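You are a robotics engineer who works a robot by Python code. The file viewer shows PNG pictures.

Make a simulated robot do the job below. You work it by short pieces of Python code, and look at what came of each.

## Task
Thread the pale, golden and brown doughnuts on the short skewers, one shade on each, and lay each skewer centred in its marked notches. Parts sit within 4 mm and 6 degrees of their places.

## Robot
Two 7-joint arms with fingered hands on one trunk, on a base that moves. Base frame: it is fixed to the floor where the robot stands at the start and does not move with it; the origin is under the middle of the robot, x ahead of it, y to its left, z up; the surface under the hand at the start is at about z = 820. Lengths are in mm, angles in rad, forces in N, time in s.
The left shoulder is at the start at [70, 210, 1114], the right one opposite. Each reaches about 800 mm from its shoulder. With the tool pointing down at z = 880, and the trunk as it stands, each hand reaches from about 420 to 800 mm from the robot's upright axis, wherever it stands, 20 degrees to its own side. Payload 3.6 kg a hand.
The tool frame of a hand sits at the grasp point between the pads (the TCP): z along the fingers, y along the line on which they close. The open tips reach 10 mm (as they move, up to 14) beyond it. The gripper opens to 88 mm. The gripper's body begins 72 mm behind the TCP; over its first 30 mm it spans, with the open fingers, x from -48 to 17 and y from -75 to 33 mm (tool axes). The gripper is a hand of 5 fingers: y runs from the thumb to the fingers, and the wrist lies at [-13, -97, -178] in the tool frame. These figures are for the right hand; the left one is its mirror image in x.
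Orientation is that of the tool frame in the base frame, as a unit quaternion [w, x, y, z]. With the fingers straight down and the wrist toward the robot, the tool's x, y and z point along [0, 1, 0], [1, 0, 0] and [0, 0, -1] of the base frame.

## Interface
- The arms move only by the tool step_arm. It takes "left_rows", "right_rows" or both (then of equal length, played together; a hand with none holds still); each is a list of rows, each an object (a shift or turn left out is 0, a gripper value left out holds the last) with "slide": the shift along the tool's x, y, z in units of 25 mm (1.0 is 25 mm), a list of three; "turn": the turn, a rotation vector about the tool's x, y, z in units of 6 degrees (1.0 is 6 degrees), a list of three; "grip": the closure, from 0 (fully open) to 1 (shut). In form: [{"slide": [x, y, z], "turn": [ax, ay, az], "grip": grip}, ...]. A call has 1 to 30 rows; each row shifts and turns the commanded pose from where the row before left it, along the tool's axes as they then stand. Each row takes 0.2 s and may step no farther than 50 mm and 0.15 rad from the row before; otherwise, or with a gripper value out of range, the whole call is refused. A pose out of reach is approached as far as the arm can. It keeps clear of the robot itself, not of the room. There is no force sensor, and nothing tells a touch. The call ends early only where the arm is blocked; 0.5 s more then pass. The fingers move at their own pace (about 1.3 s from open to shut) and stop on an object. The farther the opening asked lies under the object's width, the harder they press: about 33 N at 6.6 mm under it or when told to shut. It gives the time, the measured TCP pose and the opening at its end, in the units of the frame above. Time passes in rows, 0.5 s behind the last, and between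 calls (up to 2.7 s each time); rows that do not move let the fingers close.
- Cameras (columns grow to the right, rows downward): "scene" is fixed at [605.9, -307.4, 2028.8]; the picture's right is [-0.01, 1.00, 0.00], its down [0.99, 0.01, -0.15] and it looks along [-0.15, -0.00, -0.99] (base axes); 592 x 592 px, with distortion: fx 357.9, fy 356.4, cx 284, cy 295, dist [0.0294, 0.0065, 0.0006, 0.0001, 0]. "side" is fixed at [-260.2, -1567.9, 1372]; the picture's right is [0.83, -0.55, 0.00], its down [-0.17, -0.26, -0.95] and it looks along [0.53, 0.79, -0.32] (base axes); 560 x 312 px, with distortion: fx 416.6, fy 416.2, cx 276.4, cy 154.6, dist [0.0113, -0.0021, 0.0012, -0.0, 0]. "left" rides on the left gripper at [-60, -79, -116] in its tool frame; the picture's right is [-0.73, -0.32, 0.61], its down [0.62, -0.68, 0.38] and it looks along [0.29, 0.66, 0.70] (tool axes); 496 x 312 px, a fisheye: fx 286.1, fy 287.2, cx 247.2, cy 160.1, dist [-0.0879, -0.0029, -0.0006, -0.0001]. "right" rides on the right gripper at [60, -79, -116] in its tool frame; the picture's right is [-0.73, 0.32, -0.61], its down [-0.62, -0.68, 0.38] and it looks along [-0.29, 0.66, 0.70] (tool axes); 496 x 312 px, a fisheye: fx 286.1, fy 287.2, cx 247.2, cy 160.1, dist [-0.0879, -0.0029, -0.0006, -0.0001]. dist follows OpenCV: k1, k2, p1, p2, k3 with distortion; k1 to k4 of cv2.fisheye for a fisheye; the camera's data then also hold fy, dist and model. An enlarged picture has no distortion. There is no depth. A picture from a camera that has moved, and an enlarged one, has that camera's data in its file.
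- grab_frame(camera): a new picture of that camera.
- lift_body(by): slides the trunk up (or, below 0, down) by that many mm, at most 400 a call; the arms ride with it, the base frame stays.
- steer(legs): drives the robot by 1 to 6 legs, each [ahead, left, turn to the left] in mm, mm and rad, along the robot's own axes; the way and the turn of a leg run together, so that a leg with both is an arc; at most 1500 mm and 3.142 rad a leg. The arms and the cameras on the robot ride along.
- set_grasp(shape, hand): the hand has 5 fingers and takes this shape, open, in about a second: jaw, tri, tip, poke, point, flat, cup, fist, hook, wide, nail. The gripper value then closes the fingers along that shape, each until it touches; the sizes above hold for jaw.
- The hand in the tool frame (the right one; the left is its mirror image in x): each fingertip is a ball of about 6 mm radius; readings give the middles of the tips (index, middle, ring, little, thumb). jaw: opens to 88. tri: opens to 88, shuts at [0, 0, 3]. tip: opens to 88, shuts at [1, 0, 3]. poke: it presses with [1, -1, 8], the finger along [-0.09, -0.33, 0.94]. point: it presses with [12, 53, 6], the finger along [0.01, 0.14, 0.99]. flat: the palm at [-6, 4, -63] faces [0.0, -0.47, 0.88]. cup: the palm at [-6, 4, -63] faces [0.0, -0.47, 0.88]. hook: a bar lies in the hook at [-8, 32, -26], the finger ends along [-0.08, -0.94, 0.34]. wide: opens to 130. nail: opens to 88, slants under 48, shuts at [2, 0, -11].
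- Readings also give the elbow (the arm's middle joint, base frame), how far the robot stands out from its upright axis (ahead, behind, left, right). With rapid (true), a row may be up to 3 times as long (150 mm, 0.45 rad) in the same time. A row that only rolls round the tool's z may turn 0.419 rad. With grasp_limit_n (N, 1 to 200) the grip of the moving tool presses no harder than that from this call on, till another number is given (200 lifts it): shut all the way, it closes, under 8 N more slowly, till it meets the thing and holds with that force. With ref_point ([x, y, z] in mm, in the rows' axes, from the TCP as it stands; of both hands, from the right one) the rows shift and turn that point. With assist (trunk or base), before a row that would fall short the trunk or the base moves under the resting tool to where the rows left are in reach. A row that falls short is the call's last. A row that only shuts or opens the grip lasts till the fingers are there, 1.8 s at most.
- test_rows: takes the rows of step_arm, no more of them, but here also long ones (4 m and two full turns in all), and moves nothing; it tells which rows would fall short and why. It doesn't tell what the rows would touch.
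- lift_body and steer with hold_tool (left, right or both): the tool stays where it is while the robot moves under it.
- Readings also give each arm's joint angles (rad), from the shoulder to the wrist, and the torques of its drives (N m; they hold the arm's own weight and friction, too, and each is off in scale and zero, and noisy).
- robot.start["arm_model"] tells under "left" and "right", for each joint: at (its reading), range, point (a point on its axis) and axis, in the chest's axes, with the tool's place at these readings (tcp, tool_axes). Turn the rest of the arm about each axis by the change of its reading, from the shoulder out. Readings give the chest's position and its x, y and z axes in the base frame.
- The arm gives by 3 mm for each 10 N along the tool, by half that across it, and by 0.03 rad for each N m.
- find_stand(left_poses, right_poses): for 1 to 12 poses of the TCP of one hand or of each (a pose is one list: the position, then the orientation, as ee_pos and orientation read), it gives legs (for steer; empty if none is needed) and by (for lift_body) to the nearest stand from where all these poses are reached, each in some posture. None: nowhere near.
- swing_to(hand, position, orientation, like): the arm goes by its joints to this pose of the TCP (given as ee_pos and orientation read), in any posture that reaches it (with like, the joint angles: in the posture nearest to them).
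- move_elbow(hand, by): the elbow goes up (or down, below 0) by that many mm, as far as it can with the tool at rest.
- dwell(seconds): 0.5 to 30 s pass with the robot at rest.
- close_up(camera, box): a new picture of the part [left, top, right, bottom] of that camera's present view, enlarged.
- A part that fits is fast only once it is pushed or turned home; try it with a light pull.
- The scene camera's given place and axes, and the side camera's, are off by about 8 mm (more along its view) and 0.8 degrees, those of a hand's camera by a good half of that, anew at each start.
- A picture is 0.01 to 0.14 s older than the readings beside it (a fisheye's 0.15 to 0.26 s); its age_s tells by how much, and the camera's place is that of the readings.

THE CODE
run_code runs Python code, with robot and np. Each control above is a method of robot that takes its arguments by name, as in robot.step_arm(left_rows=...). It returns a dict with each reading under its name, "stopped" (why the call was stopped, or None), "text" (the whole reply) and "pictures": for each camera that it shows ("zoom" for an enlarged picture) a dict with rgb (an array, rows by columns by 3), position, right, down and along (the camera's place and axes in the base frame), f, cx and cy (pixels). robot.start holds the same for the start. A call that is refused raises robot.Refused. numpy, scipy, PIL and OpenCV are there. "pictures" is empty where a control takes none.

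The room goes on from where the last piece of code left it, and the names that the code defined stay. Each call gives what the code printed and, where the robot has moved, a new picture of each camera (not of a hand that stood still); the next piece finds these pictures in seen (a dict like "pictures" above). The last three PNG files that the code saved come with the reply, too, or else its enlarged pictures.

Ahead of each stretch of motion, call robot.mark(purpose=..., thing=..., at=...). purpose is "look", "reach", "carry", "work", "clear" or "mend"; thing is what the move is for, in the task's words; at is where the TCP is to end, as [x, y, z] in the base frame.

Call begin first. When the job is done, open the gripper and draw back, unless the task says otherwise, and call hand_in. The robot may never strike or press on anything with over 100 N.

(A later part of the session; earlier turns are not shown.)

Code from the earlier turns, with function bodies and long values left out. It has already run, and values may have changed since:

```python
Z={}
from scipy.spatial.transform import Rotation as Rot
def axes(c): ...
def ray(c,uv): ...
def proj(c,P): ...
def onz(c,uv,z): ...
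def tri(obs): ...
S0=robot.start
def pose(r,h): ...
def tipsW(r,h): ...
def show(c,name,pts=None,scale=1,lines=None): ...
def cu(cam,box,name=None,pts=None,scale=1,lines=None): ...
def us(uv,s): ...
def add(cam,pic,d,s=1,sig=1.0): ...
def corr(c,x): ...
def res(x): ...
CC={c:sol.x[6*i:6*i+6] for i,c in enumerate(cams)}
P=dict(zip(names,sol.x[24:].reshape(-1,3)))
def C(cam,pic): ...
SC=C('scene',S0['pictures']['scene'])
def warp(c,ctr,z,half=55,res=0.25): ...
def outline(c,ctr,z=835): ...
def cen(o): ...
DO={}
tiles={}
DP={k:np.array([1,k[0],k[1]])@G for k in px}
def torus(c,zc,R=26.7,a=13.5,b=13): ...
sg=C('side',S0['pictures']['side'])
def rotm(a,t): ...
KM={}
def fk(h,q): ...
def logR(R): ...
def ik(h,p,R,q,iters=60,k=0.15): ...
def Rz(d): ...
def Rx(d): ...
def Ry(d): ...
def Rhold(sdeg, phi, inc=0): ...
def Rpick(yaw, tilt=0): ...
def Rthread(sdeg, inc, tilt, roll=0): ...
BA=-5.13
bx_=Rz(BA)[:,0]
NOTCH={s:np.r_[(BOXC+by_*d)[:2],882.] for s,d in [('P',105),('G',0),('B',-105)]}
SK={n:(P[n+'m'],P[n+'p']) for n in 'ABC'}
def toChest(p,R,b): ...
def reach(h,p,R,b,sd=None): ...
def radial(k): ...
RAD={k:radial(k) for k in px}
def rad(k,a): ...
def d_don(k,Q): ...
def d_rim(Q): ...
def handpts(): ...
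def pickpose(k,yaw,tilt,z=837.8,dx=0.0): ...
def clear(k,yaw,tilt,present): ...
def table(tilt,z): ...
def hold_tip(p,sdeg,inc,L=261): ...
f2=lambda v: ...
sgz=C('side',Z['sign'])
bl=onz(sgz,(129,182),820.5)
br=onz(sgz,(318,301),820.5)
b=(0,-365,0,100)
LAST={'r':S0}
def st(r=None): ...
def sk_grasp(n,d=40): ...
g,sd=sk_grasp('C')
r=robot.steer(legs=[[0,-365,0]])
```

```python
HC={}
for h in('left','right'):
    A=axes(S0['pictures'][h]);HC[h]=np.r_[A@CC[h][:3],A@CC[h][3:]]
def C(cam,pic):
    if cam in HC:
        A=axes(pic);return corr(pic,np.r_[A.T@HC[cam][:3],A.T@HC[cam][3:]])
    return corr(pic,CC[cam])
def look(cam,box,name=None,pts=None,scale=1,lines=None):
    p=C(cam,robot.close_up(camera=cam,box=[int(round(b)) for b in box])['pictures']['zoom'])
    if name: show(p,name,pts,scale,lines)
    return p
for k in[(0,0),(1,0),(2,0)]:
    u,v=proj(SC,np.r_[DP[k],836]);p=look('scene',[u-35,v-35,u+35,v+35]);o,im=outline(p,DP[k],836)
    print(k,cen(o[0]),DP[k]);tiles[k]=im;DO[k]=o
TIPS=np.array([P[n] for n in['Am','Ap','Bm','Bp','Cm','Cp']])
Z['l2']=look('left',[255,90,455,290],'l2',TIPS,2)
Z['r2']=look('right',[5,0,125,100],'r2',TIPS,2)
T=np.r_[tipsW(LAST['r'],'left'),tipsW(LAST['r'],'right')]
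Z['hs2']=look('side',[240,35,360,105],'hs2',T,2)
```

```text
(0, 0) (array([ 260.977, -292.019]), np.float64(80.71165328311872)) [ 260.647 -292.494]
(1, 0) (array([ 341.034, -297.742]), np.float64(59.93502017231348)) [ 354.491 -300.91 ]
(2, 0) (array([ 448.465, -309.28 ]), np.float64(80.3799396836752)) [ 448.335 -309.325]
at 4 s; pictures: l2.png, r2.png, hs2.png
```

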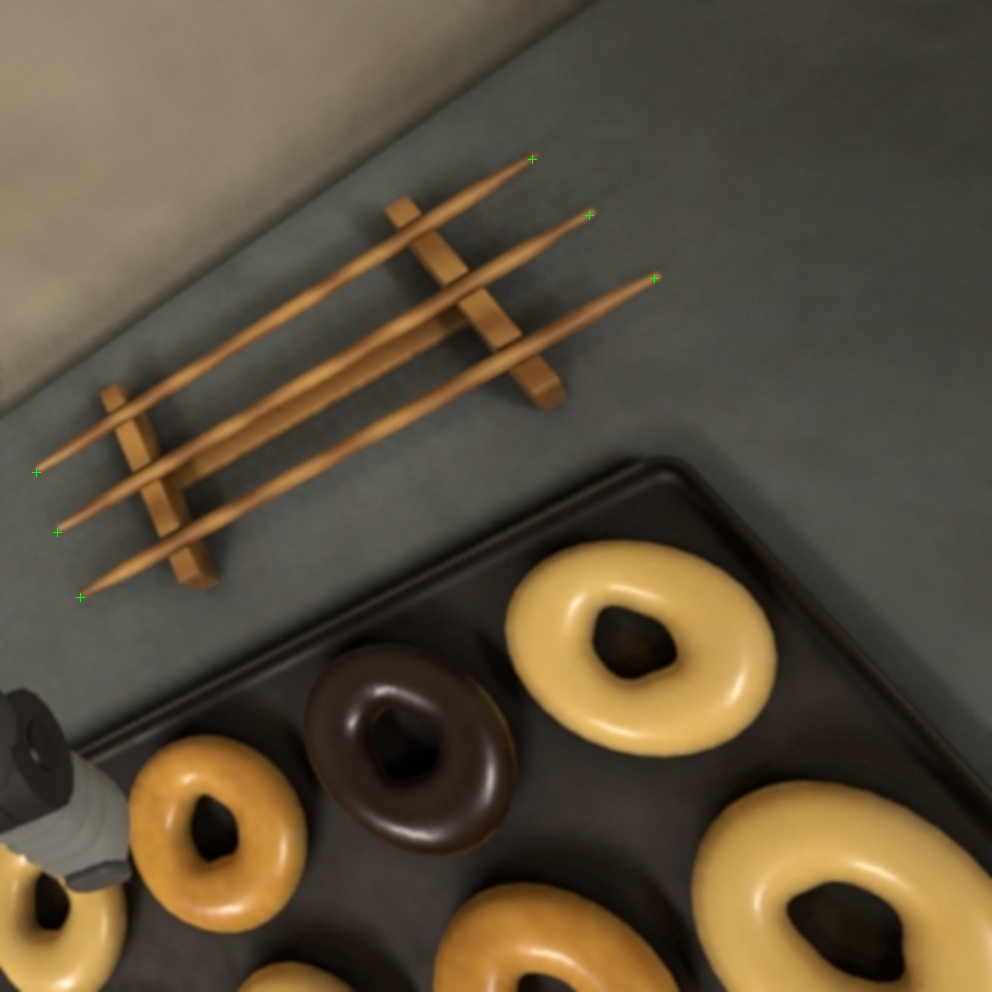

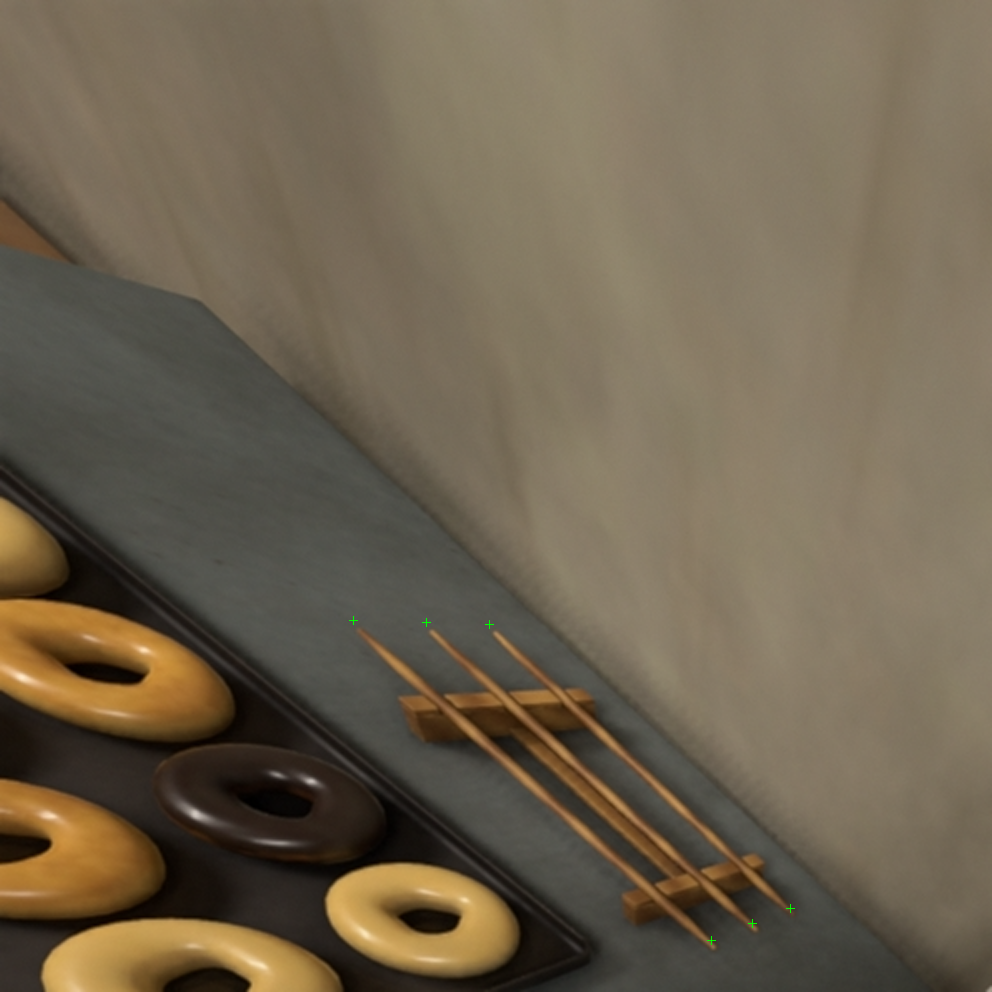

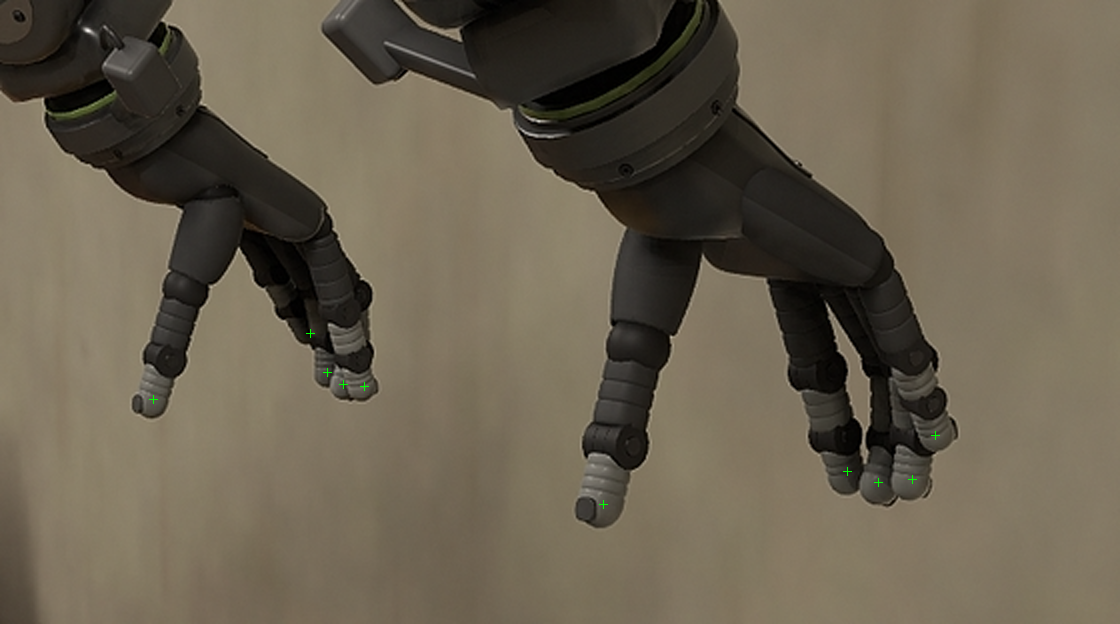

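```python
for k in[(0,0),(2,0)]: RAD[k]=radial(k)
def cur(h): return pose(LAST['r'],h)
def W(p,R,v=220,g=None,w=0.62): return dict(p=np.array(p,float),R=R,v=v,g=g,w=w)
def path(h,wps,sm=0.4,start=None,nrows=None):
    p0,R0=start or cur(h)
    ts=[0];ps=[p0];Rs=[R0]
    for w in wps:
        d=np.linalg.norm(w['p']-ps[-1]);a=np.linalg.norm(logR(Rs[-1].T@w['R']))
        ts.append(ts[-1]+max(d/w['v'],a/w['w'],0.02));ps.append(w['p']);Rs.append(w['R'])
    n=int(np.ceil((ts[-1]+sm)/0.2-1e-6));n=max(n,nrows or 0,1)
    ts=np.array(ts)*(n*0.2-sm)/ts[-1];ps=np.array(ps)
    from scipy.spatial.transform import Slerp
    sl=Slerp(ts,Rot.from_matrix(np.array(Rs)));out=[]
    for i in range(1,n+1):
        tt=np.clip(i*0.2-np.linspace(0,sm,15),0,ts[-1])
        p=np.array([np.interp(tt,ts,ps[:,j]).mean() for j in range(3)]);R=sl(tt).mean().as_matrix()
        seg=min(np.searchsorted(ts,i*0.2-0.2,side='right')-1,len(wps)-1)
        g=next((w['g'] for w in wps[:seg+1][::-1] if w['g'] is not None),None)
        out.append((p,R,g))
    return out
def torows(h,pl,start=None):
    p,R=start or cur(h);rows=[]
    for p2,R2,g in pl:
        row={'slide':[float(v) for v in R.T@(p2-p)/25],'turn':[float(v) for v in np.degrees(logR(R.T@R2))/6]}
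        if g is not None: row['grip']=float(g)
        rows.append(row);p,R=p2,R2
    return rows
def mk(left=None,right=None,sm=0.4,sync=True):
    pl={h:path(h,w,sm) for h,w in(('left',left),('right',right)) if w}
    n=max(len(v) for v in pl.values())
    if sync: pl={h:path(h,w,sm,nrows=n) for h,w in(('left',left),('right',right)) if w}
    return {h+'_rows':torows(h,v)+[{}]*(n-len(v)) for h,v in pl.items()}
def test(rows):
    r=robot.test_rows(**rows);print(len(next(iter(rows.values()))),'rows:',r['text']);return r
def run(rows,**kw):
    r=robot.step_arm(**rows,**kw);LAST['r']=r;st();return r
def mark(purpose,thing,at): robot.mark(purpose=purpose,thing=thing,at=[float(round(v,1)) for v in at])
def err(h,p,R):
    pm,Rm=cur(h);print(' ',h,'error',(pm-p).round(1),np.degrees(logR(Rm@R.T)).round(2))
g,sd=sk_grasp('C');RG=Rhold(sd,70);GP=g+2*RG[:,2]
pre=GP-32*RG[:,2]
pk,Rk=pickpose((2,2),-66,0,837)
rows=mk(left=[W(pk+[0,0,60],Rk)],right=[W([570,-490,1050],Rhold(87,80),g=0.70),W(GP-85*RG[:,2],RG),W(pre,RG,v=130)])
test(rows)
```

```text
16 rows: right hand would fall short: row 9, 10, 11, 12, 13, 14, 15, 16 (row 9: joint 1, 2 at its end (1 is at the shoulder); short by 36.0 mm and 0.035 rad; another posture of the arm reaches the last pose; with assist the robot looks for a place from which the rows are in reach)
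left fingertips at the last pose, as now bent (base frame): [[479.0, -165.0, 894.0], [492.0, -160.0, 893.0], [505.0, -154.0, 896.0], [516.0, -147.0, 912.0], [443.0, -72.0, 895.0]]
right fingertips at the last pose, as now bent (base frame): [[769.0, -389.0, 889.0], [769.0, -403.0, 888.0], [766.0, -417.0, 891.0], [757.0, -429.0, 906.0], [676.0, -383.0, 856.0]]
at 4 s; pictures: scene, side
```

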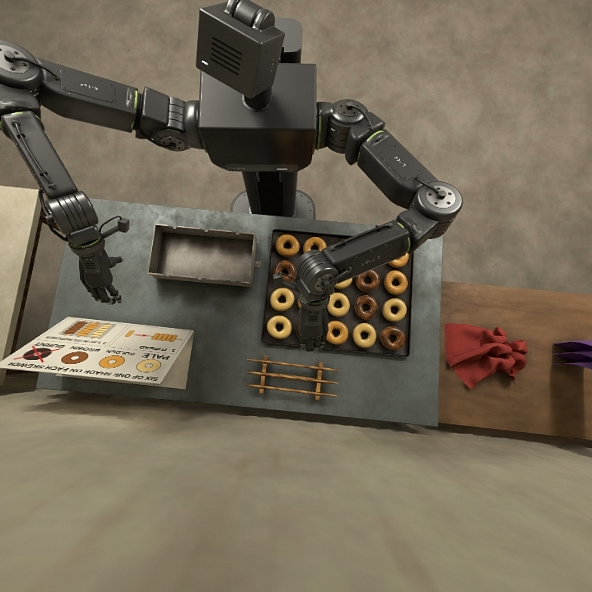

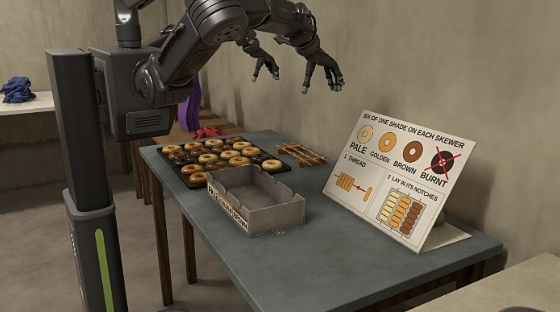

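```python
r=robot.test_rows(**rows);print({k:v for k,v in r.items() if k not in('text','pictures')})
B0=(0,-366,0,100)
def chestinv(P_,b=None):
    b=b or B0;return P_@Rz(b[2]).T+[b[0],b[1],1115+b[3]]
def sweep(h,p,R,q,b=None,step=0.06,n=80):
    pc,Rc=toChest(np.array(p,float),R,b or B0);lim=KM[h]['lim'];q0,e,m,pts=ik(h,pc,Rc,q);out=[]
    for sg in(1,-1):
        q=q0.copy();prev=None;L=[]
        for i in range(n):
            pp,RR,pts,axs=fk(h,q);J=np.r_[np.cross(axs,pp-pts).T/300,axs.T];nv=np.linalg.svd(J)[2][-1]
            if prev is None: nv=nv*sg*np.sign(nv[0])
            elif nv@prev<0: nv=-nv
            prev=nv;q,e,m,pts=ik(h,pc,Rc,q+step*nv,iters=3,k=0)
            if e>2 or m<0.015: break
            L.append((q.copy(),m,chestinv(pts[3],b)))
        out=L[::-1] if sg==1 else out+L
    return out
H0=np.array([520,-640,990.])
for nm,p,R in[('pick',GP,RG),('hold',H0,Rhold(92,35,12)),('layP',NOTCH['P']+110*bx_,Rhold(180+BA,60)),('layB',NOTCH['B']+110*bx_,Rhold(180+BA,60))]:
    print(nm)
    for q,m,el in sweep('right',p,R,[0.8,0.7,0.8,1.2,-0.5,-0.6,0])[::8]: print('  ',q.round(2),round(m,2),el.round())
```

```text
{'stopped': None, 'right hand would fall short': 'row 9, 10, 11, 12, 13, 14, 15, 16 (row 9: joint 1, 2 at its end (1 is at the shoulder); short by 36.0 mm and 0.035 rad; another posture of the arm reaches the last pose; with assist the robot looks for a place from which the rows are in reach)', 'left fingertips at the last pose, as now bent (base frame)': [[479.0, -165.0, 894.0], [492.0, -160.0, 893.0], [505.0, -154.0, 896.0], [516.0, -147.0, 912.0], [443.0, -72.0, 895.0]], 'right fingertips at the last pose, as now bent (base frame)': [[769.0, -389.0, 889.0], [769.0, -403.0, 888.0], [766.0, -417.0, 891.0], [757.0, -429.0, 906.0], [676.0, -383.0,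 856.0]]}
pick
   [ 1.33 -0.19 -2.51  0.47  0.93 -0.54  1.77] 0.05 [ 353. -501. 1121.]
   [ 1.27 -0.13 -2.15  0.47  0.65 -0.61  1.65] 0.27 [ 351. -512. 1110.]
   [ 1.19 -0.1  -1.78  0.47  0.39 -0.65  1.52] 0.3 [ 347. -518. 1096.]
   [ 1.1  -0.1  -1.42  0.47  0.13 -0.68  1.37] 0.31 [ 341. -518. 1082.]
   [ 1.02 -0.12 -1.05  0.47 -0.13 -0.68  1.23] 0.28 [ 333. -513. 1069.]
   [ 0.95 -0.18 -0.69  0.47 -0.39 -0.65  1.08] 0.22 [ 325. -503. 1060.]
   [ 0.91 -0.27 -0.28  0.47 -0.69 -0.6   0.93] 0.14 [ 317. -488. 1055.]
   [ 0.9  -0.35  0.09  0.47 -0.96 -0.53  0.82] 0.05 [ 313. -473. 1057.]
hold
   [ 0.05 -0.37  0.59  2.15  0.88 -0.84 -0.86] 0.03 [ 108. -481.  924.]
   [-0.08 -0.14  0.4   2.15  0.81 -0.63 -0.59] 0.27 [  72. -546.  908.]
   [-0.15  0.07  0.27  2.15  0.64 -0.47 -0.26] 0.36 [  51. -606.  908.]
   [-0.19  0.25  0.16  2.15  0.37 -0.38  0.15] 0.36 [  42. -656.  918.]
   [-0.21  0.38  0.09  2.15  0.09 -0.35  0.51] 0.36 [  39. -691.  930.]
   [-0.21  0.49  0.03  2.15 -0.19 -0.36  0.88] 0.36 [  40. -722.  945.]
   [-0.21  0.63 -0.05  2.15 -0.46 -0.4   1.24] 0.36 [  45. -755.  965.]
   [-0.19  0.8  -0.17  2.15 -0.69 -0.5   1.59] 0.36 [  57. -793.  996.]
   [-0.09  1.01 -0.38  2.15 -0.83 -0.66  1.89] 0.36 [  80. -830. 1040.]
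   [ 0.12  1.17 -0.68  2.15 -0.88 -0.81  2.08] 0.36 [ 107. -852. 1083.]
   [ 0.4   1.26 -1.02  2.15 -0.88 -0.91  2.2 ] 0.36 [ 129. -860. 1112.]
   [ 0.71  1.3  -1.37  2.15 -0.88 -0.99  2.28] 0.36 [ 145. -863. 1134.]
   [ 1.02  1.3  -1.72  2.15 -0.87 -1.06  2.34] 0.36 [ 161. -864. 1153.]
layP
   [ 1.17  1.01 -1.8   1.76  2.82 -0.57 -1.88] 0.04 [ 238. -821. 1136.]
   [ 0.96  1.02 -1.51  1.76  2.57 -0.62 -1.69] 0.29 [ 221. -823. 1110.]
   [ 0.73  1.   -1.21  1.76  2.34 -0.7  -1.53] 0.52 [ 203. -819. 1080.]
   [ 0.51  0.93 -0.9   1.76  2.12 -0.82 -1.39] 0.59 [ 183. -807. 1046.]
   [ 0.32  0.79 -0.6   1.76  1.91 -0.99 -1.29] 0.42 [ 163. -783. 1007.]
   [ 0.18  0.57 -0.29  1.76  1.68 -1.25 -1.22] 0.17 [ 144. -734.  961.]
layB
   [ 0.98  1.29 -1.58  1.41  2.84 -1.17 -2.07] 0.02 [ 162. -863. 1152.]
   [ 0.71  1.28 -1.22  1.41  2.72 -1.2  -1.99] 0.15 [ 151. -862. 1134.]
   [ 0.45  1.23 -0.86  1.41  2.57 -1.24 -1.9 ] 0.17 [ 139. -858. 1112.]
   [ 0.22  1.12 -0.47  1.41  2.37 -1.34 -1.77] 0.07 [ 126. -846. 1077.]
at 4 s; pictures: scene, side
```

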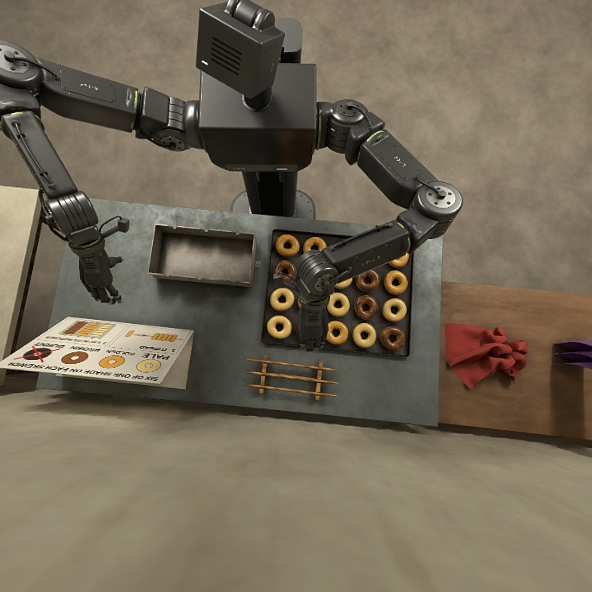

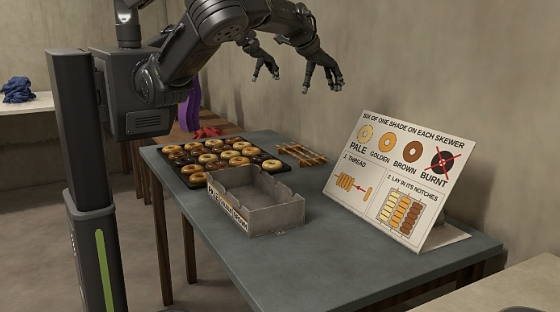

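```python
def test(rows):
    r=robot.test_rows(**rows);o={k:v for k,v in r.items() if 'short' in k or (k not in('text','pictures','stopped') and 'fingertips' not in k)}
    print(len(next(iter(rows.values()))),'rows:',o or 'ok');return not any('short' in k for k in o)
for via,ph in[([480,-620,1000],70),([500,-600,980],60),([470,-620,980],50),([520,-560,980],70),([430,-640,980],70)]:
    rows=mk(right=[W(via,Rhold(88,ph),g=0.70),W(GP-85*RG[:,2],RG),W(pre,RG,v=130)])
    print(via,ph);test(rows)
```

```text
[480, -620, 1000] 70
17 rows: {'right hand would fall short': 'row 10, 11, 12, 13, 14, 15, 16, 17 (row 10: joint 1, 2 at its end (1 is at the shoulder); short by 41.0 mm and 0.017 rad; another posture of the arm reaches the last pose; with assist the robot looks for a place from which the rows are in reach)'}
[500, -600, 980] 60
17 rows: {'right hand would fall short': 'row 9, 10, 11, 12, 13, 14, 15, 16, 17 (row 9: joint 1, 2 at its end (1 is at the shoulder); short by 20.0 mm and 0.017 rad; another posture of the arm reaches the last pose; with assist the robot looks for a place from which the rows are in reach)'}
[470, -620, 980] 50
18 rows: {'right hand would fall short': 'row 10, 11, 12, 13, 14, 15, 16, 17, 18 (row 10: joint 1, 2 at its end (1 is at the shoulder); short by 43.0 mm and 0.035 rad; another posture of the arm reaches the last pose; with assist the robot looks for a place from which the rows are in reach)'}
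[520, -560, 980] 70
16 rows: {'right hand would fall short': 'row 9, 10, 11, 12, 13, 14, 15, 16 (row 9: joint 1, 2 at its end (1 is at the shoulder); short by 36.0 mm and 0.017 rad; another posture of the arm reaches the last pose; with assist the robot looks for a place from which the rows are in reach)'}
[430, -640, 980] 70
18 rows: {'right hand would fall short': 'row 10, 11, 12, 13, 14, 15, 16, 17, 18 (row 10: joint 1, 2 at its end (1 is at the shoulder); short by 10.0 mm and 0.0 rad; another posture of the arm reaches the last pose; with assist the robot looks for a place from which the rows are in reach)'}
at 4 s; pictures: scene, side
```

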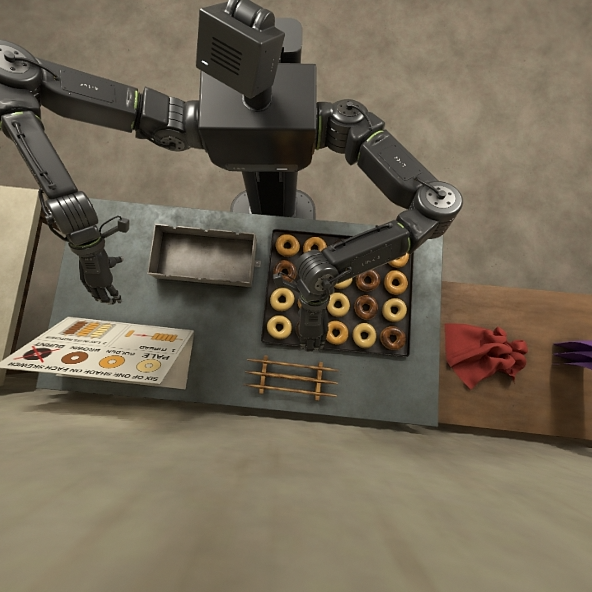

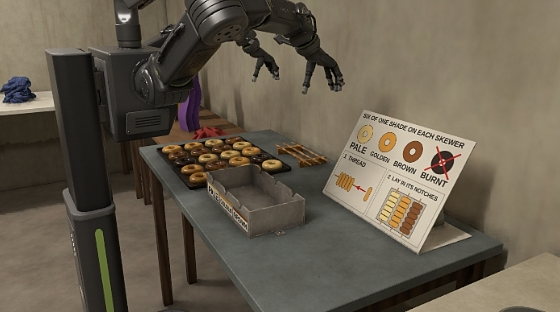

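```python
q0=np.array(LAST['r']['right_joint angles'])
def sign_clear(Q):
    a=np.array([552.8,-604,820.5]);u=np.array([513.4,-1021.8,820.5])-a;v=np.array([701.6,-620,1087])-a
    Q=np.atleast_2d(Q)-a;s=np.clip(Q@u/(u@u),0,1);t=np.clip(Q@v/(v@v),0,1)
    return np.linalg.norm(Q-np.outer(s,u)-np.outer(t,v),axis=1)
for tp,tR in[(GP-110*RG[:,2],RG),(np.array([600,-480,1000.]),Rhold(86,70))]:
  for q,m,el in sweep('right',tp,tR,[1.0,0.2,-1.2,1.2,0.1,-0.8,1.4])[::9]:
    tr=[fk('right',q0+(q-q0)*t) for t in np.linspace(0,1,21)]
    pp=chestinv(np.array([t[0] for t in tr]));line=np.linspace(pp[0],pp[-1],200)
    print(q.round(2),round(m,2),'dev',max(np.linalg.norm(line-p,axis=1).min() for p in pp).round(),'sign',sign_clear(pp).min().round(),'zmin',pp[:,2].min().round(),'mid',pp[[5,10,15]].round().tolist())
  print()
```

```text
[ 1.79 -0.05 -2.51  1.18  0.86 -0.76  2.04] 0.05 dev 185.0 sign 42.0 zmin 845.0 mid [[490.0, -766.0, 1045.0], [548.0, -600.0, 896.0], [582.0, -430.0, 845.0]]
[ 1.62  0.1  -2.16  1.18  0.67 -0.92  1.81] 0.41 dev 200.0 sign 15.0 zmin 867.0 mid [[489.0, -789.0, 1066.0], [556.0, -670.0, 917.0], [613.0, -492.0, 867.0]]
[ 1.42  0.19 -1.79  1.18  0.47 -1.05  1.58] 0.37 dev 217.0 sign 2.0 zmin 880.0 mid [[491.0, -805.0, 1083.0], [559.0, -726.0, 936.0], [631.0, -548.0, 880.0]]
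[ 1.21  0.19 -1.42  1.18  0.25 -1.13  1.35] 0.29 dev 232.0 sign 1.0 zmin 888.0 mid [[495.0, -814.0, 1098.0], [563.0, -766.0, 954.0], [643.0, -592.0, 888.0]]
[ 0.98  0.11 -1.01  1.18  0.   -1.16  1.07] 0.26 dev 245.0 sign 5.0 zmin 894.0 mid [[503.0, -819.0, 1113.0], [572.0, -795.0, 971.0], [653.0, -625.0, 894.0]]
[ 0.82 -0.03 -0.66  1.18 -0.23 -1.13  0.82] 0.28 dev 253.0 sign 10.0 zmin 897.0 mid [[513.0, -821.0, 1127.0], [583.0, -814.0, 988.0], [662.0, -645.0, 899.0]]
[ 0.71 -0.23 -0.32  1.18 -0.46 -1.05  0.57] 0.17 dev 260.0 sign 10.0 zmin 901.0 mid [[525.0, -822.0, 1145.0], [597.0, -831.0, 1009.0], [672.0, -664.0, 907.0]]

[ 2.09  0.32 -2.53  1.89  0.58 -0.93  2.22] 0.04 dev 116.0 sign 116.0 zmin 960.0 mid [[467.0, -742.0, 1080.0], [517.0, -598.0, 992.0], [536.0, -458.0, 962.0]]
[ 1.88  0.53 -2.22  1.89  0.54 -1.08  1.93] 0.33 dev 133.0 sign 95.0 zmin 970.0 mid [[461.0, -761.0, 1092.0], [510.0, -664.0, 999.0], [552.0, -528.0, 970.0]]
[ 1.61  0.64 -1.88  1.89  0.46 -1.21  1.68] 0.2 dev 147.0 sign 76.0 zmin 973.0 mid [[458.0, -773.0, 1102.0], [503.0, -711.0, 1007.0], [557.0, -583.0, 973.0]]
[ 1.28  0.67 -1.48  1.89  0.36 -1.32  1.42] 0.1 dev 159.0 sign 63.0 zmin 974.0 mid [[460.0, -777.0, 1109.0], [500.0, -741.0, 1015.0], [558.0, -623.0, 974.0]]
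[ 1.    0.61 -1.12  1.89  0.24 -1.39  1.17] 0.02 dev 164.0 sign 58.0 zmin 972.0 mid [[464.0, -776.0, 1112.0], [502.0, -753.0, 1019.0], [559.0, -641.0, 972.0]]
at 4 s; pictures: none, as the robot has not moved
```

```python
res_=[]
HPTS=np.array([[0,0,0],[5,49,8],[-36,48,-10],[0,-50,8],[60,-79,-116],[-48,30,-60]])
for tp in[(480,-560,1100),(520,-540,1080),(500,-520,1040),(540,-520,1120),(560,-500,1060)]:
  for ph in(50,70):
    tR=Rhold(90,ph)
    for q,m,el in sweep('right',tp,tR,[0.8,0.8,-0.8,2.0,0.4,-0.9,1.0])[::6]:
        if m<0.15 or q[1]>1.2 or q[0]<0.1: continue
        tr=[fk('right',q0+(q-q0)*t) for t in np.linspace(0,1,15)]
        pp=chestinv(np.array([t[0] for t in tr]));line=np.linspace(pp[0],pp[-1],200)
        hp=chestinv(np.concatenate([t[0]+HPTS@t[1].T for t in tr]))
        dev=max(np.linalg.norm(line-p,axis=1).min() for p in pp)
        res_.append((dev,tp,ph,q.round(2),round(m,2),el.round(),sign_clear(hp).min().round(),hp[:,2].min().round()))
for x in sorted(res_,key=lambda x:x[0])[:22]: print(round(x[0]),*x[1:])
```

```text
81 (540, -520, 1120) 70 [ 2.35  0.74 -2.34  2.19  0.8  -1.    1.76] 0.23 [ 255. -766. 1369.] 129.0 1076.0
87 (540, -520, 1120) 70 [ 2.16  0.84 -2.11  2.19  0.79 -1.12  1.62] 0.29 [ 263. -787. 1327.] 125.0 1075.0
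91 (540, -520, 1120) 70 [ 1.96  0.9  -1.87  2.19  0.76 -1.23  1.51] 0.18 [ 269. -798. 1287.] 121.0 1072.0
95 (520, -540, 1080) 70 [ 2.23  0.86 -2.32  2.29  0.63 -1.07  1.78] 0.22 [ 252. -795. 1331.] 124.0 1045.0
101 (520, -540, 1080) 70 [ 2.03  0.95 -2.09  2.29  0.63 -1.16  1.64] 0.22 [ 253. -811. 1290.] 121.0 1045.0
102 (560, -500, 1060) 70 [ 2.17  0.62 -2.36  2.11  0.62 -1.01  1.93] 0.21 [ 296. -737. 1345.] 97.0 1023.0
105 (520, -540, 1080) 70 [ 1.82  1.   -1.85  2.29  0.62 -1.24  1.52] 0.17 [ 254. -819. 1253.] 118.0 1044.0
105 (500, -520, 1040) 70 [ 2.11  0.78 -2.34  2.35  0.49 -1.17  1.94] 0.17 [ 277. -778. 1317.] 121.0 1009.0
109 (560, -500, 1060) 70 [ 1.99  0.73 -2.14  2.11  0.61 -1.11  1.76] 0.3 [ 298. -762. 1301.] 91.0 1024.0
112 (500, -520, 1040) 70 [ 1.92  0.89 -2.12  2.35  0.48 -1.25  1.78] 0.16 [ 274. -798. 1274.] 117.0 1010.0
117 (560, -500, 1060) 50 [ 0.22 -0.22 -0.11  2.22 -0.22 -1.1  -0.05] 0.19 [ 163. -507.  929.] 75.0 985.0
117 (560, -500, 1060) 70 [ 1.8   0.8  -1.91  2.11  0.59 -1.21  1.61] 0.21 [ 299. -776. 1258.] 84.0 1023.0
126 (560, -500, 1060) 50 [ 0.26  0.   -0.23  2.22 -0.22 -1.15  0.2 ] 0.26 [ 175. -570.  925.] 70.0 981.0
134 (560, -500, 1060) 50 [ 0.32  0.22 -0.36  2.21 -0.21 -1.2   0.45] 0.21 [ 191. -631.  937.] 68.0 980.0
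140 (560, -500, 1060) 50 [ 0.42  0.41 -0.51  2.21 -0.19 -1.25  0.68] 0.17 [ 209. -686.  963.] 66.0 982.0
at 4 s; pictures: none, as the robot has not moved
```

```python
def quat(R):
    q=Rot.from_matrix(R).as_quat();return [float(q[3]),float(q[0]),float(q[1]),float(q[2])]
mark('reach','skewer',GP)
r=robot.swing_to(hand='right',position=[560,-500,1060],orientation=quat(Rhold(88,70)),like=[1.9,0.77,-2.02,2.11,0.6,-1.16,1.68]);LAST['r']=r;st()
def longtest(h,poses): return test({h+'_rows':torows(h,[(np.array(p,float),R,None) for p,R in poses])})
RH=Rhold(92,35,12)
for s in 'PGB':
    L=NOTCH[s]+110*bx_;RL=Rhold(180+BA,60)
    longtest('right',[(pre,RG),(GP,RG),(GP+[0,0,60],RG),(H0,RH),(L+[0,0,100],RL),(L,RL),(L+[0,0,80],RL)])
```

```text
t 7.9 stopped None
  left [558.2, -247.5, 1154.0] [-0.001, 0.708, 0.706, -0.001] open 87.7 q [1.887, 0.674, -1.599, 1.806, 1.264, -1.408, 1.162]
  right [560.2, -500.0, 1059.7] [0.125, 0.709, 0.684, 0.12] open 87.9 q [1.871, 0.771, -1.984, 2.117, 0.604, -1.216, 1.681]
7 rows: {'right hand would fall short': 'row 5, 6, 7 (row 5: joint 3, 7 at its end (1 is at the shoulder); short by 85.0 mm and 0.698 rad; another posture of the arm reaches the last pose; with assist the robot looks for a place from which the rows are in reach)'}
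7 rows: {'right hand would fall short': 'row 5, 6, 7 (row 5: joint 7 at its end (1 is at the shoulder); short by 72.0 mm and 0.942 rad; another posture of the arm reaches the last pose; with assist the robot looks for a place from which the rows are in reach)'}
7 rows: {'right hand would fall short': 'row 5, 6, 7 (row 5: joint 3, 7 at its end (1 is at the shoulder); short by 82.0 mm and 1.047 rad; another posture of the arm reaches the last pose; with assist the robot looks for a place from which the rows are in reach)'}
at 8 s; pictures: scene, right, left, side
```

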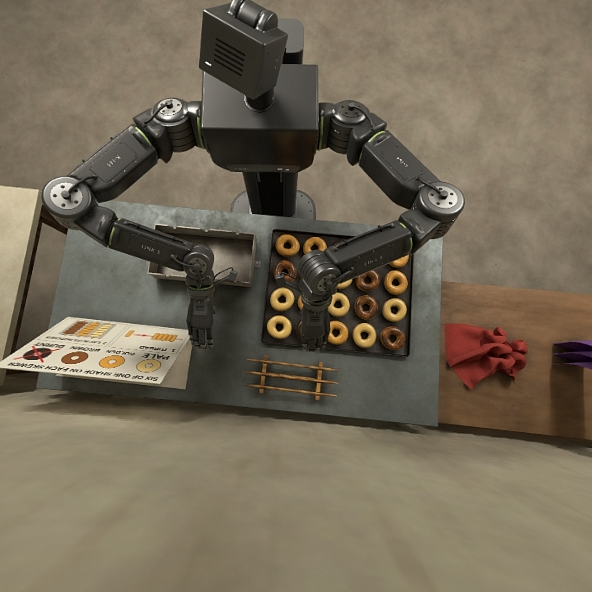

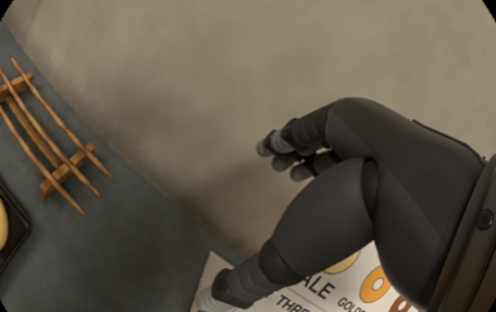

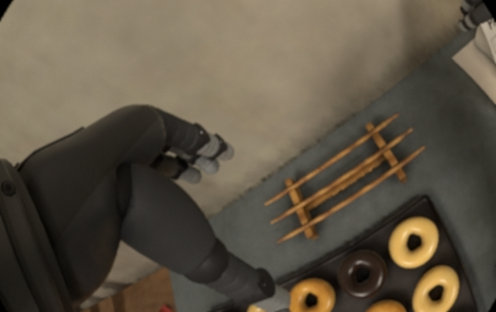

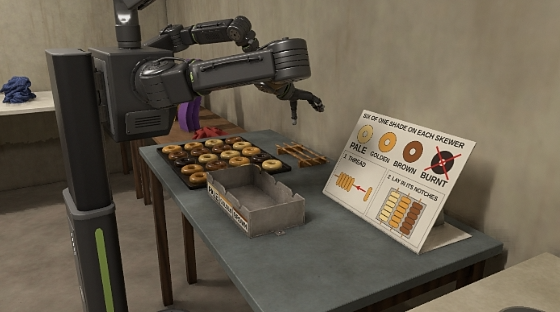

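```python
def longtest(h,poses,quiet=False):
    r=robot.test_rows(**{h+'_rows':torows(h,[(np.array(p,float),R,None) for p,R in poses])})
    o=[v for k,v in r.items() if 'short' in k];return o[0][:110] if o else 'ok'
for Hh,sd0,ph in[(H0,92,35),(H0,92,50),((520,-640,1040),92,35),((520,-640,1040),92,50)]:
  for ph2 in(55,65,75):
    RH=Rhold(sd0,ph,12);o=[]
    for s in 'PB':
        L=NOTCH[s]+110*bx_;RL=Rhold(180+BA,60)
        o.append(longtest('right',[(pre,RG),(GP,RG),(GP+[0,0,60],RG),(Hh,RH),(Hh,Rhold(sd0+5,ph2,12)),(L+[0,0,110],Rhold(180+BA,ph2,6)),(L,RL),(L+[0,0,80],RL)]))
    print(Hh,ph,ph2,o)
```

```text
[ 520. -640.  990.] 35 55 ['ok', 'row 6 (row 6: joint 7 at its end (1 is at the shoulder); short by 92.0 mm and 1.03 rad; another posture of the']
[ 520. -640.  990.] 35 65 ['ok', "row 6 (row 6: the arm can't take that pose from this posture; short by 94.0 mm and 1.065 rad; another posture "]
[ 520. -640.  990.] 35 75 ['ok', 'ok']
[ 520. -640.  990.] 50 55 ['ok', 'row 6 (row 6: joint 7 at its end (1 is at the shoulder); short by 92.0 mm and 1.03 rad; another posture of the']
[ 520. -640.  990.] 50 65 ['ok', "row 6 (row 6: the arm can't take that pose from this posture; short by 95.0 mm and 1.065 rad; another posture "]
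[ 520. -640.  990.] 50 75 ['ok', 'ok']
(520, -640, 1040) 35 55 ['ok', 'ok']
(520, -640, 1040) 35 65 ['ok', 'ok']
(520, -640, 1040) 35 75 ['ok', 'ok']
(520, -640, 1040) 50 55 ['ok', 'ok']
(520, -640, 1040) 50 65 ['ok', 'ok']
(520, -640, 1040) 50 75 ['ok', 'ok']
at 8 s; pictures: scene, side
```

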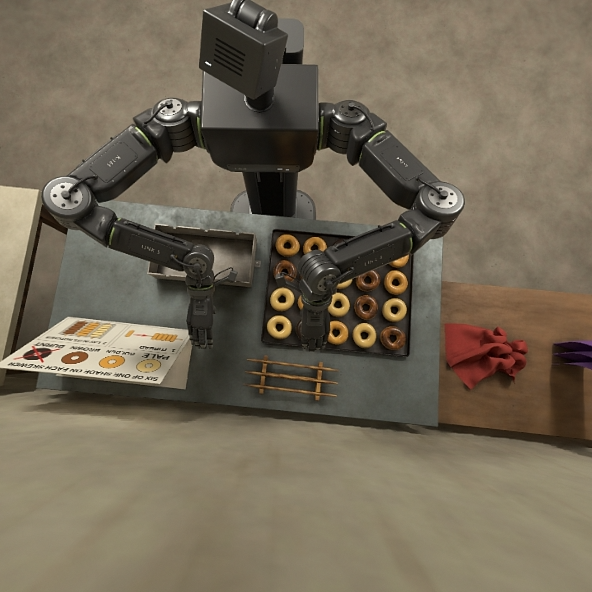

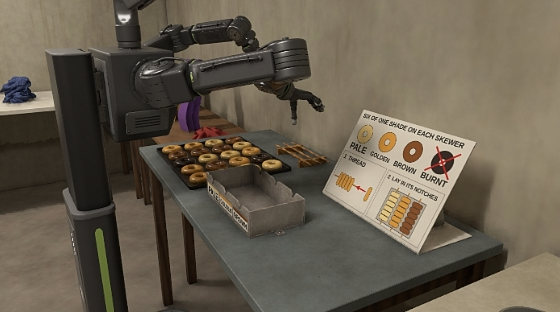

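```python
rows=mk(left=[W(pk+[0,0,60],Rk)],right=[W(GP-95*RG[:,2],RG,g=0.70),W(pre,RG,v=130)])
if test(rows):
    mark('reach','skewer',GP)
    r=run(rows);err('right',pre,RG);err('left',pk+[0,0,60],Rk);print(r['right_fingertips'],r['right_elbow'],r['left_elbow'])
    T=np.r_[tipsW(r,'right'),tipsW(r,'left'),TIPS]
    u,v=proj(SC,pre);look('scene',[u-30,v-30,u+30,v+30],'a',T,1.5)
    u,v=proj(sg,pre);look('side',[u-35,v-25,u+35,v+15],'b',T,2)
    look('right',[60,120,300,312],'c',T,1.5)
```

```text
12 rows: {'every row is in reach': ''}
t 11.5 stopped None
  left [465.0, -122.8, 896.9] [-0.002, 0.978, 0.207, -0.001] open 87.7 q [1.37, 1.185, -1.773, 1.834, 1.826, -0.677, -0.73]
  right [722.5, -391.5, 873.8] [0.129, 0.733, 0.659, 0.114] open 24.8 q [1.344, 0.04, -1.977, 0.831, 0.487, -0.799, 1.674]
  right error [-0.2 -0.3  0.2] [-0.14  0.2   0.3 ]
  left error [-0.3 -1.4 -0.1] [ 0.2   0.16 -0.1 ]
[[5.0, 19.4, 3.7], [-9.2, 18.8, 2.7], [-23.1, 20.0, 0.2], [-36.9, 21.5, -9.8], [0.6, -19.5, 2.2]] [367.2, -557.2, 1134.0] [208.1, 119.4, 1178.3]
at 11 s; pictures: scene, right, left, side, a.png, b.png, c.png
```

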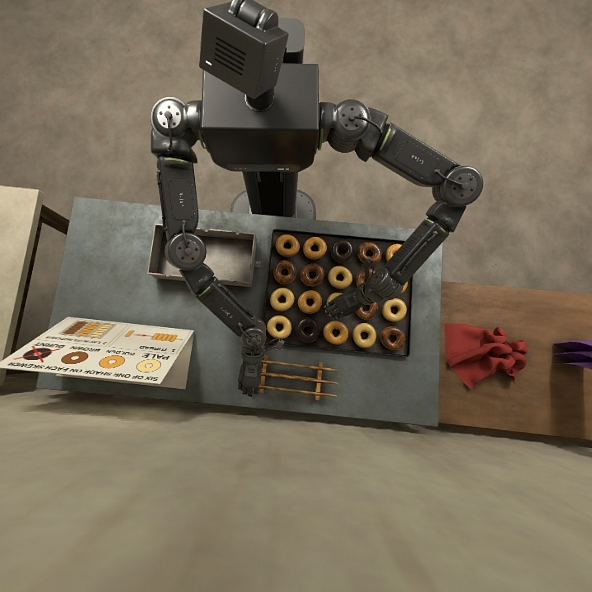

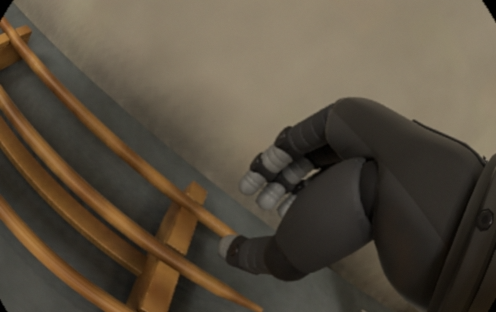

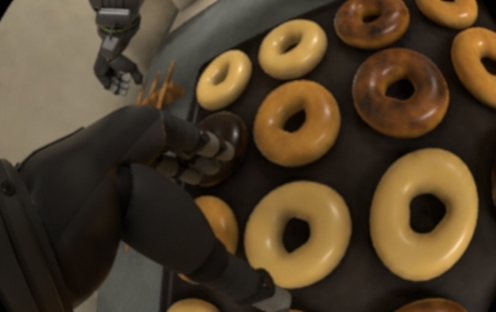

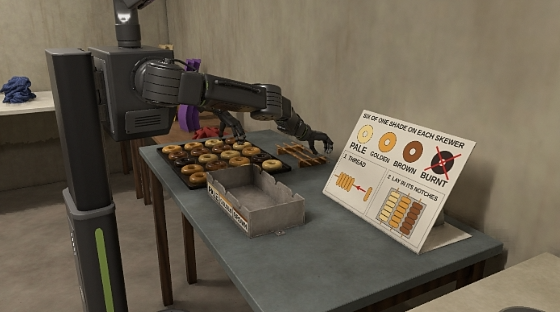

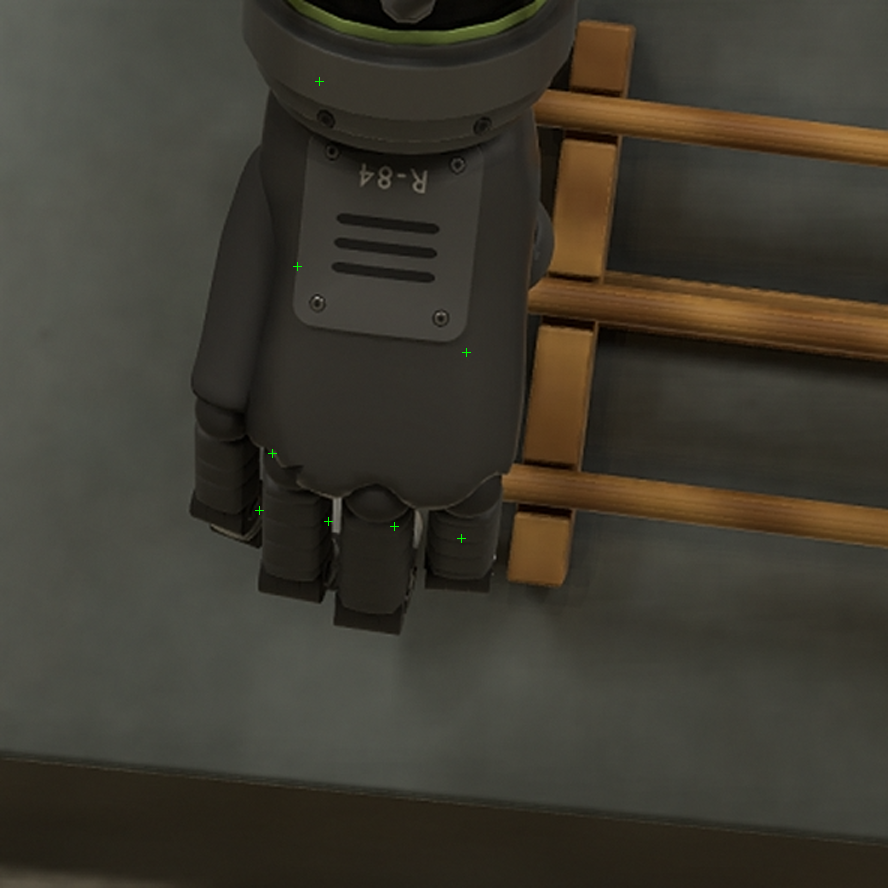

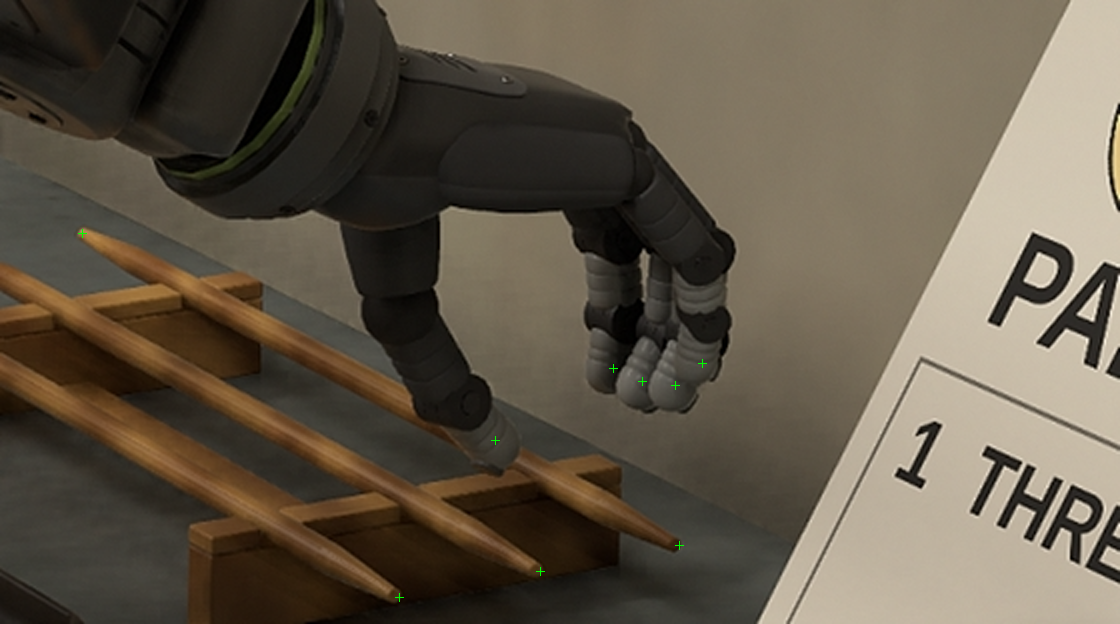

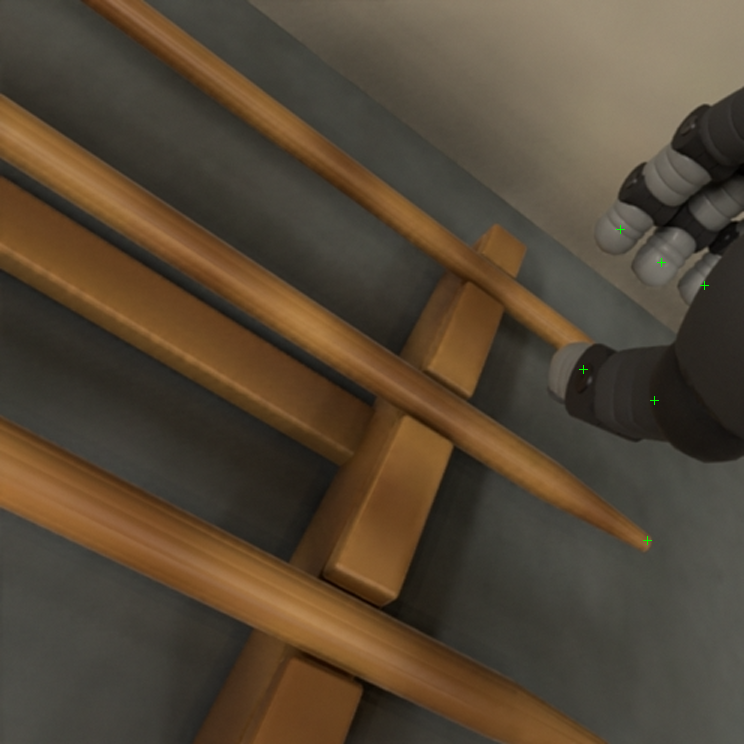

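```python
GP=g-1.0*RG[:,2]
rows=mk(right=[W(GP,RG,v=80)],sm=0.3)
rows['right_rows']+=[{},{'grip':1.0}]
mark('reach','skewer',GP)
r=run(rows);err('right',GP,RG);print(r['right_fingertips'])
T=np.r_[tipsW(r,'right'),TIPS]
u,v=proj(SC,(P['Cm']+P['Cp'])/2);look('scene',[u-55,v-55,u+55,v+55],'a',TIPS,1.5)
u,v=proj(sg,GP);look('side',[u-35,v-25,u+35,v+15],'b',T,2)
look('right',[170,140,320,290],'c',T,1.5)
```

```text
t 14.5 stopped None
  left [465.0, -122.8, 896.9] [-0.002, 0.978, 0.207, -0.001] open 87.7 q [1.37, 1.185, -1.773, 1.834, 1.826, -0.677, -0.728]
  right [733.0, -391.2, 845.7] [0.13, 0.736, 0.653, 0.12] open 0.0 q [1.25, -0.066, -1.969, 0.567, 0.48, -0.674, 1.639]
  right error [ 0.4  1.1 -0.7] [ 0.35 -0.43 -0.35]
[[4.7, -4.4, 1.4], [-8.9, 2.0, 1.6], [-22.6, 2.6, 0.3], [-36.6, 4.5, -10.4], [-0.1, 6.4, -4.3]]
at 15 s; pictures: scene, right, side, a.png, b.png, c.png
```

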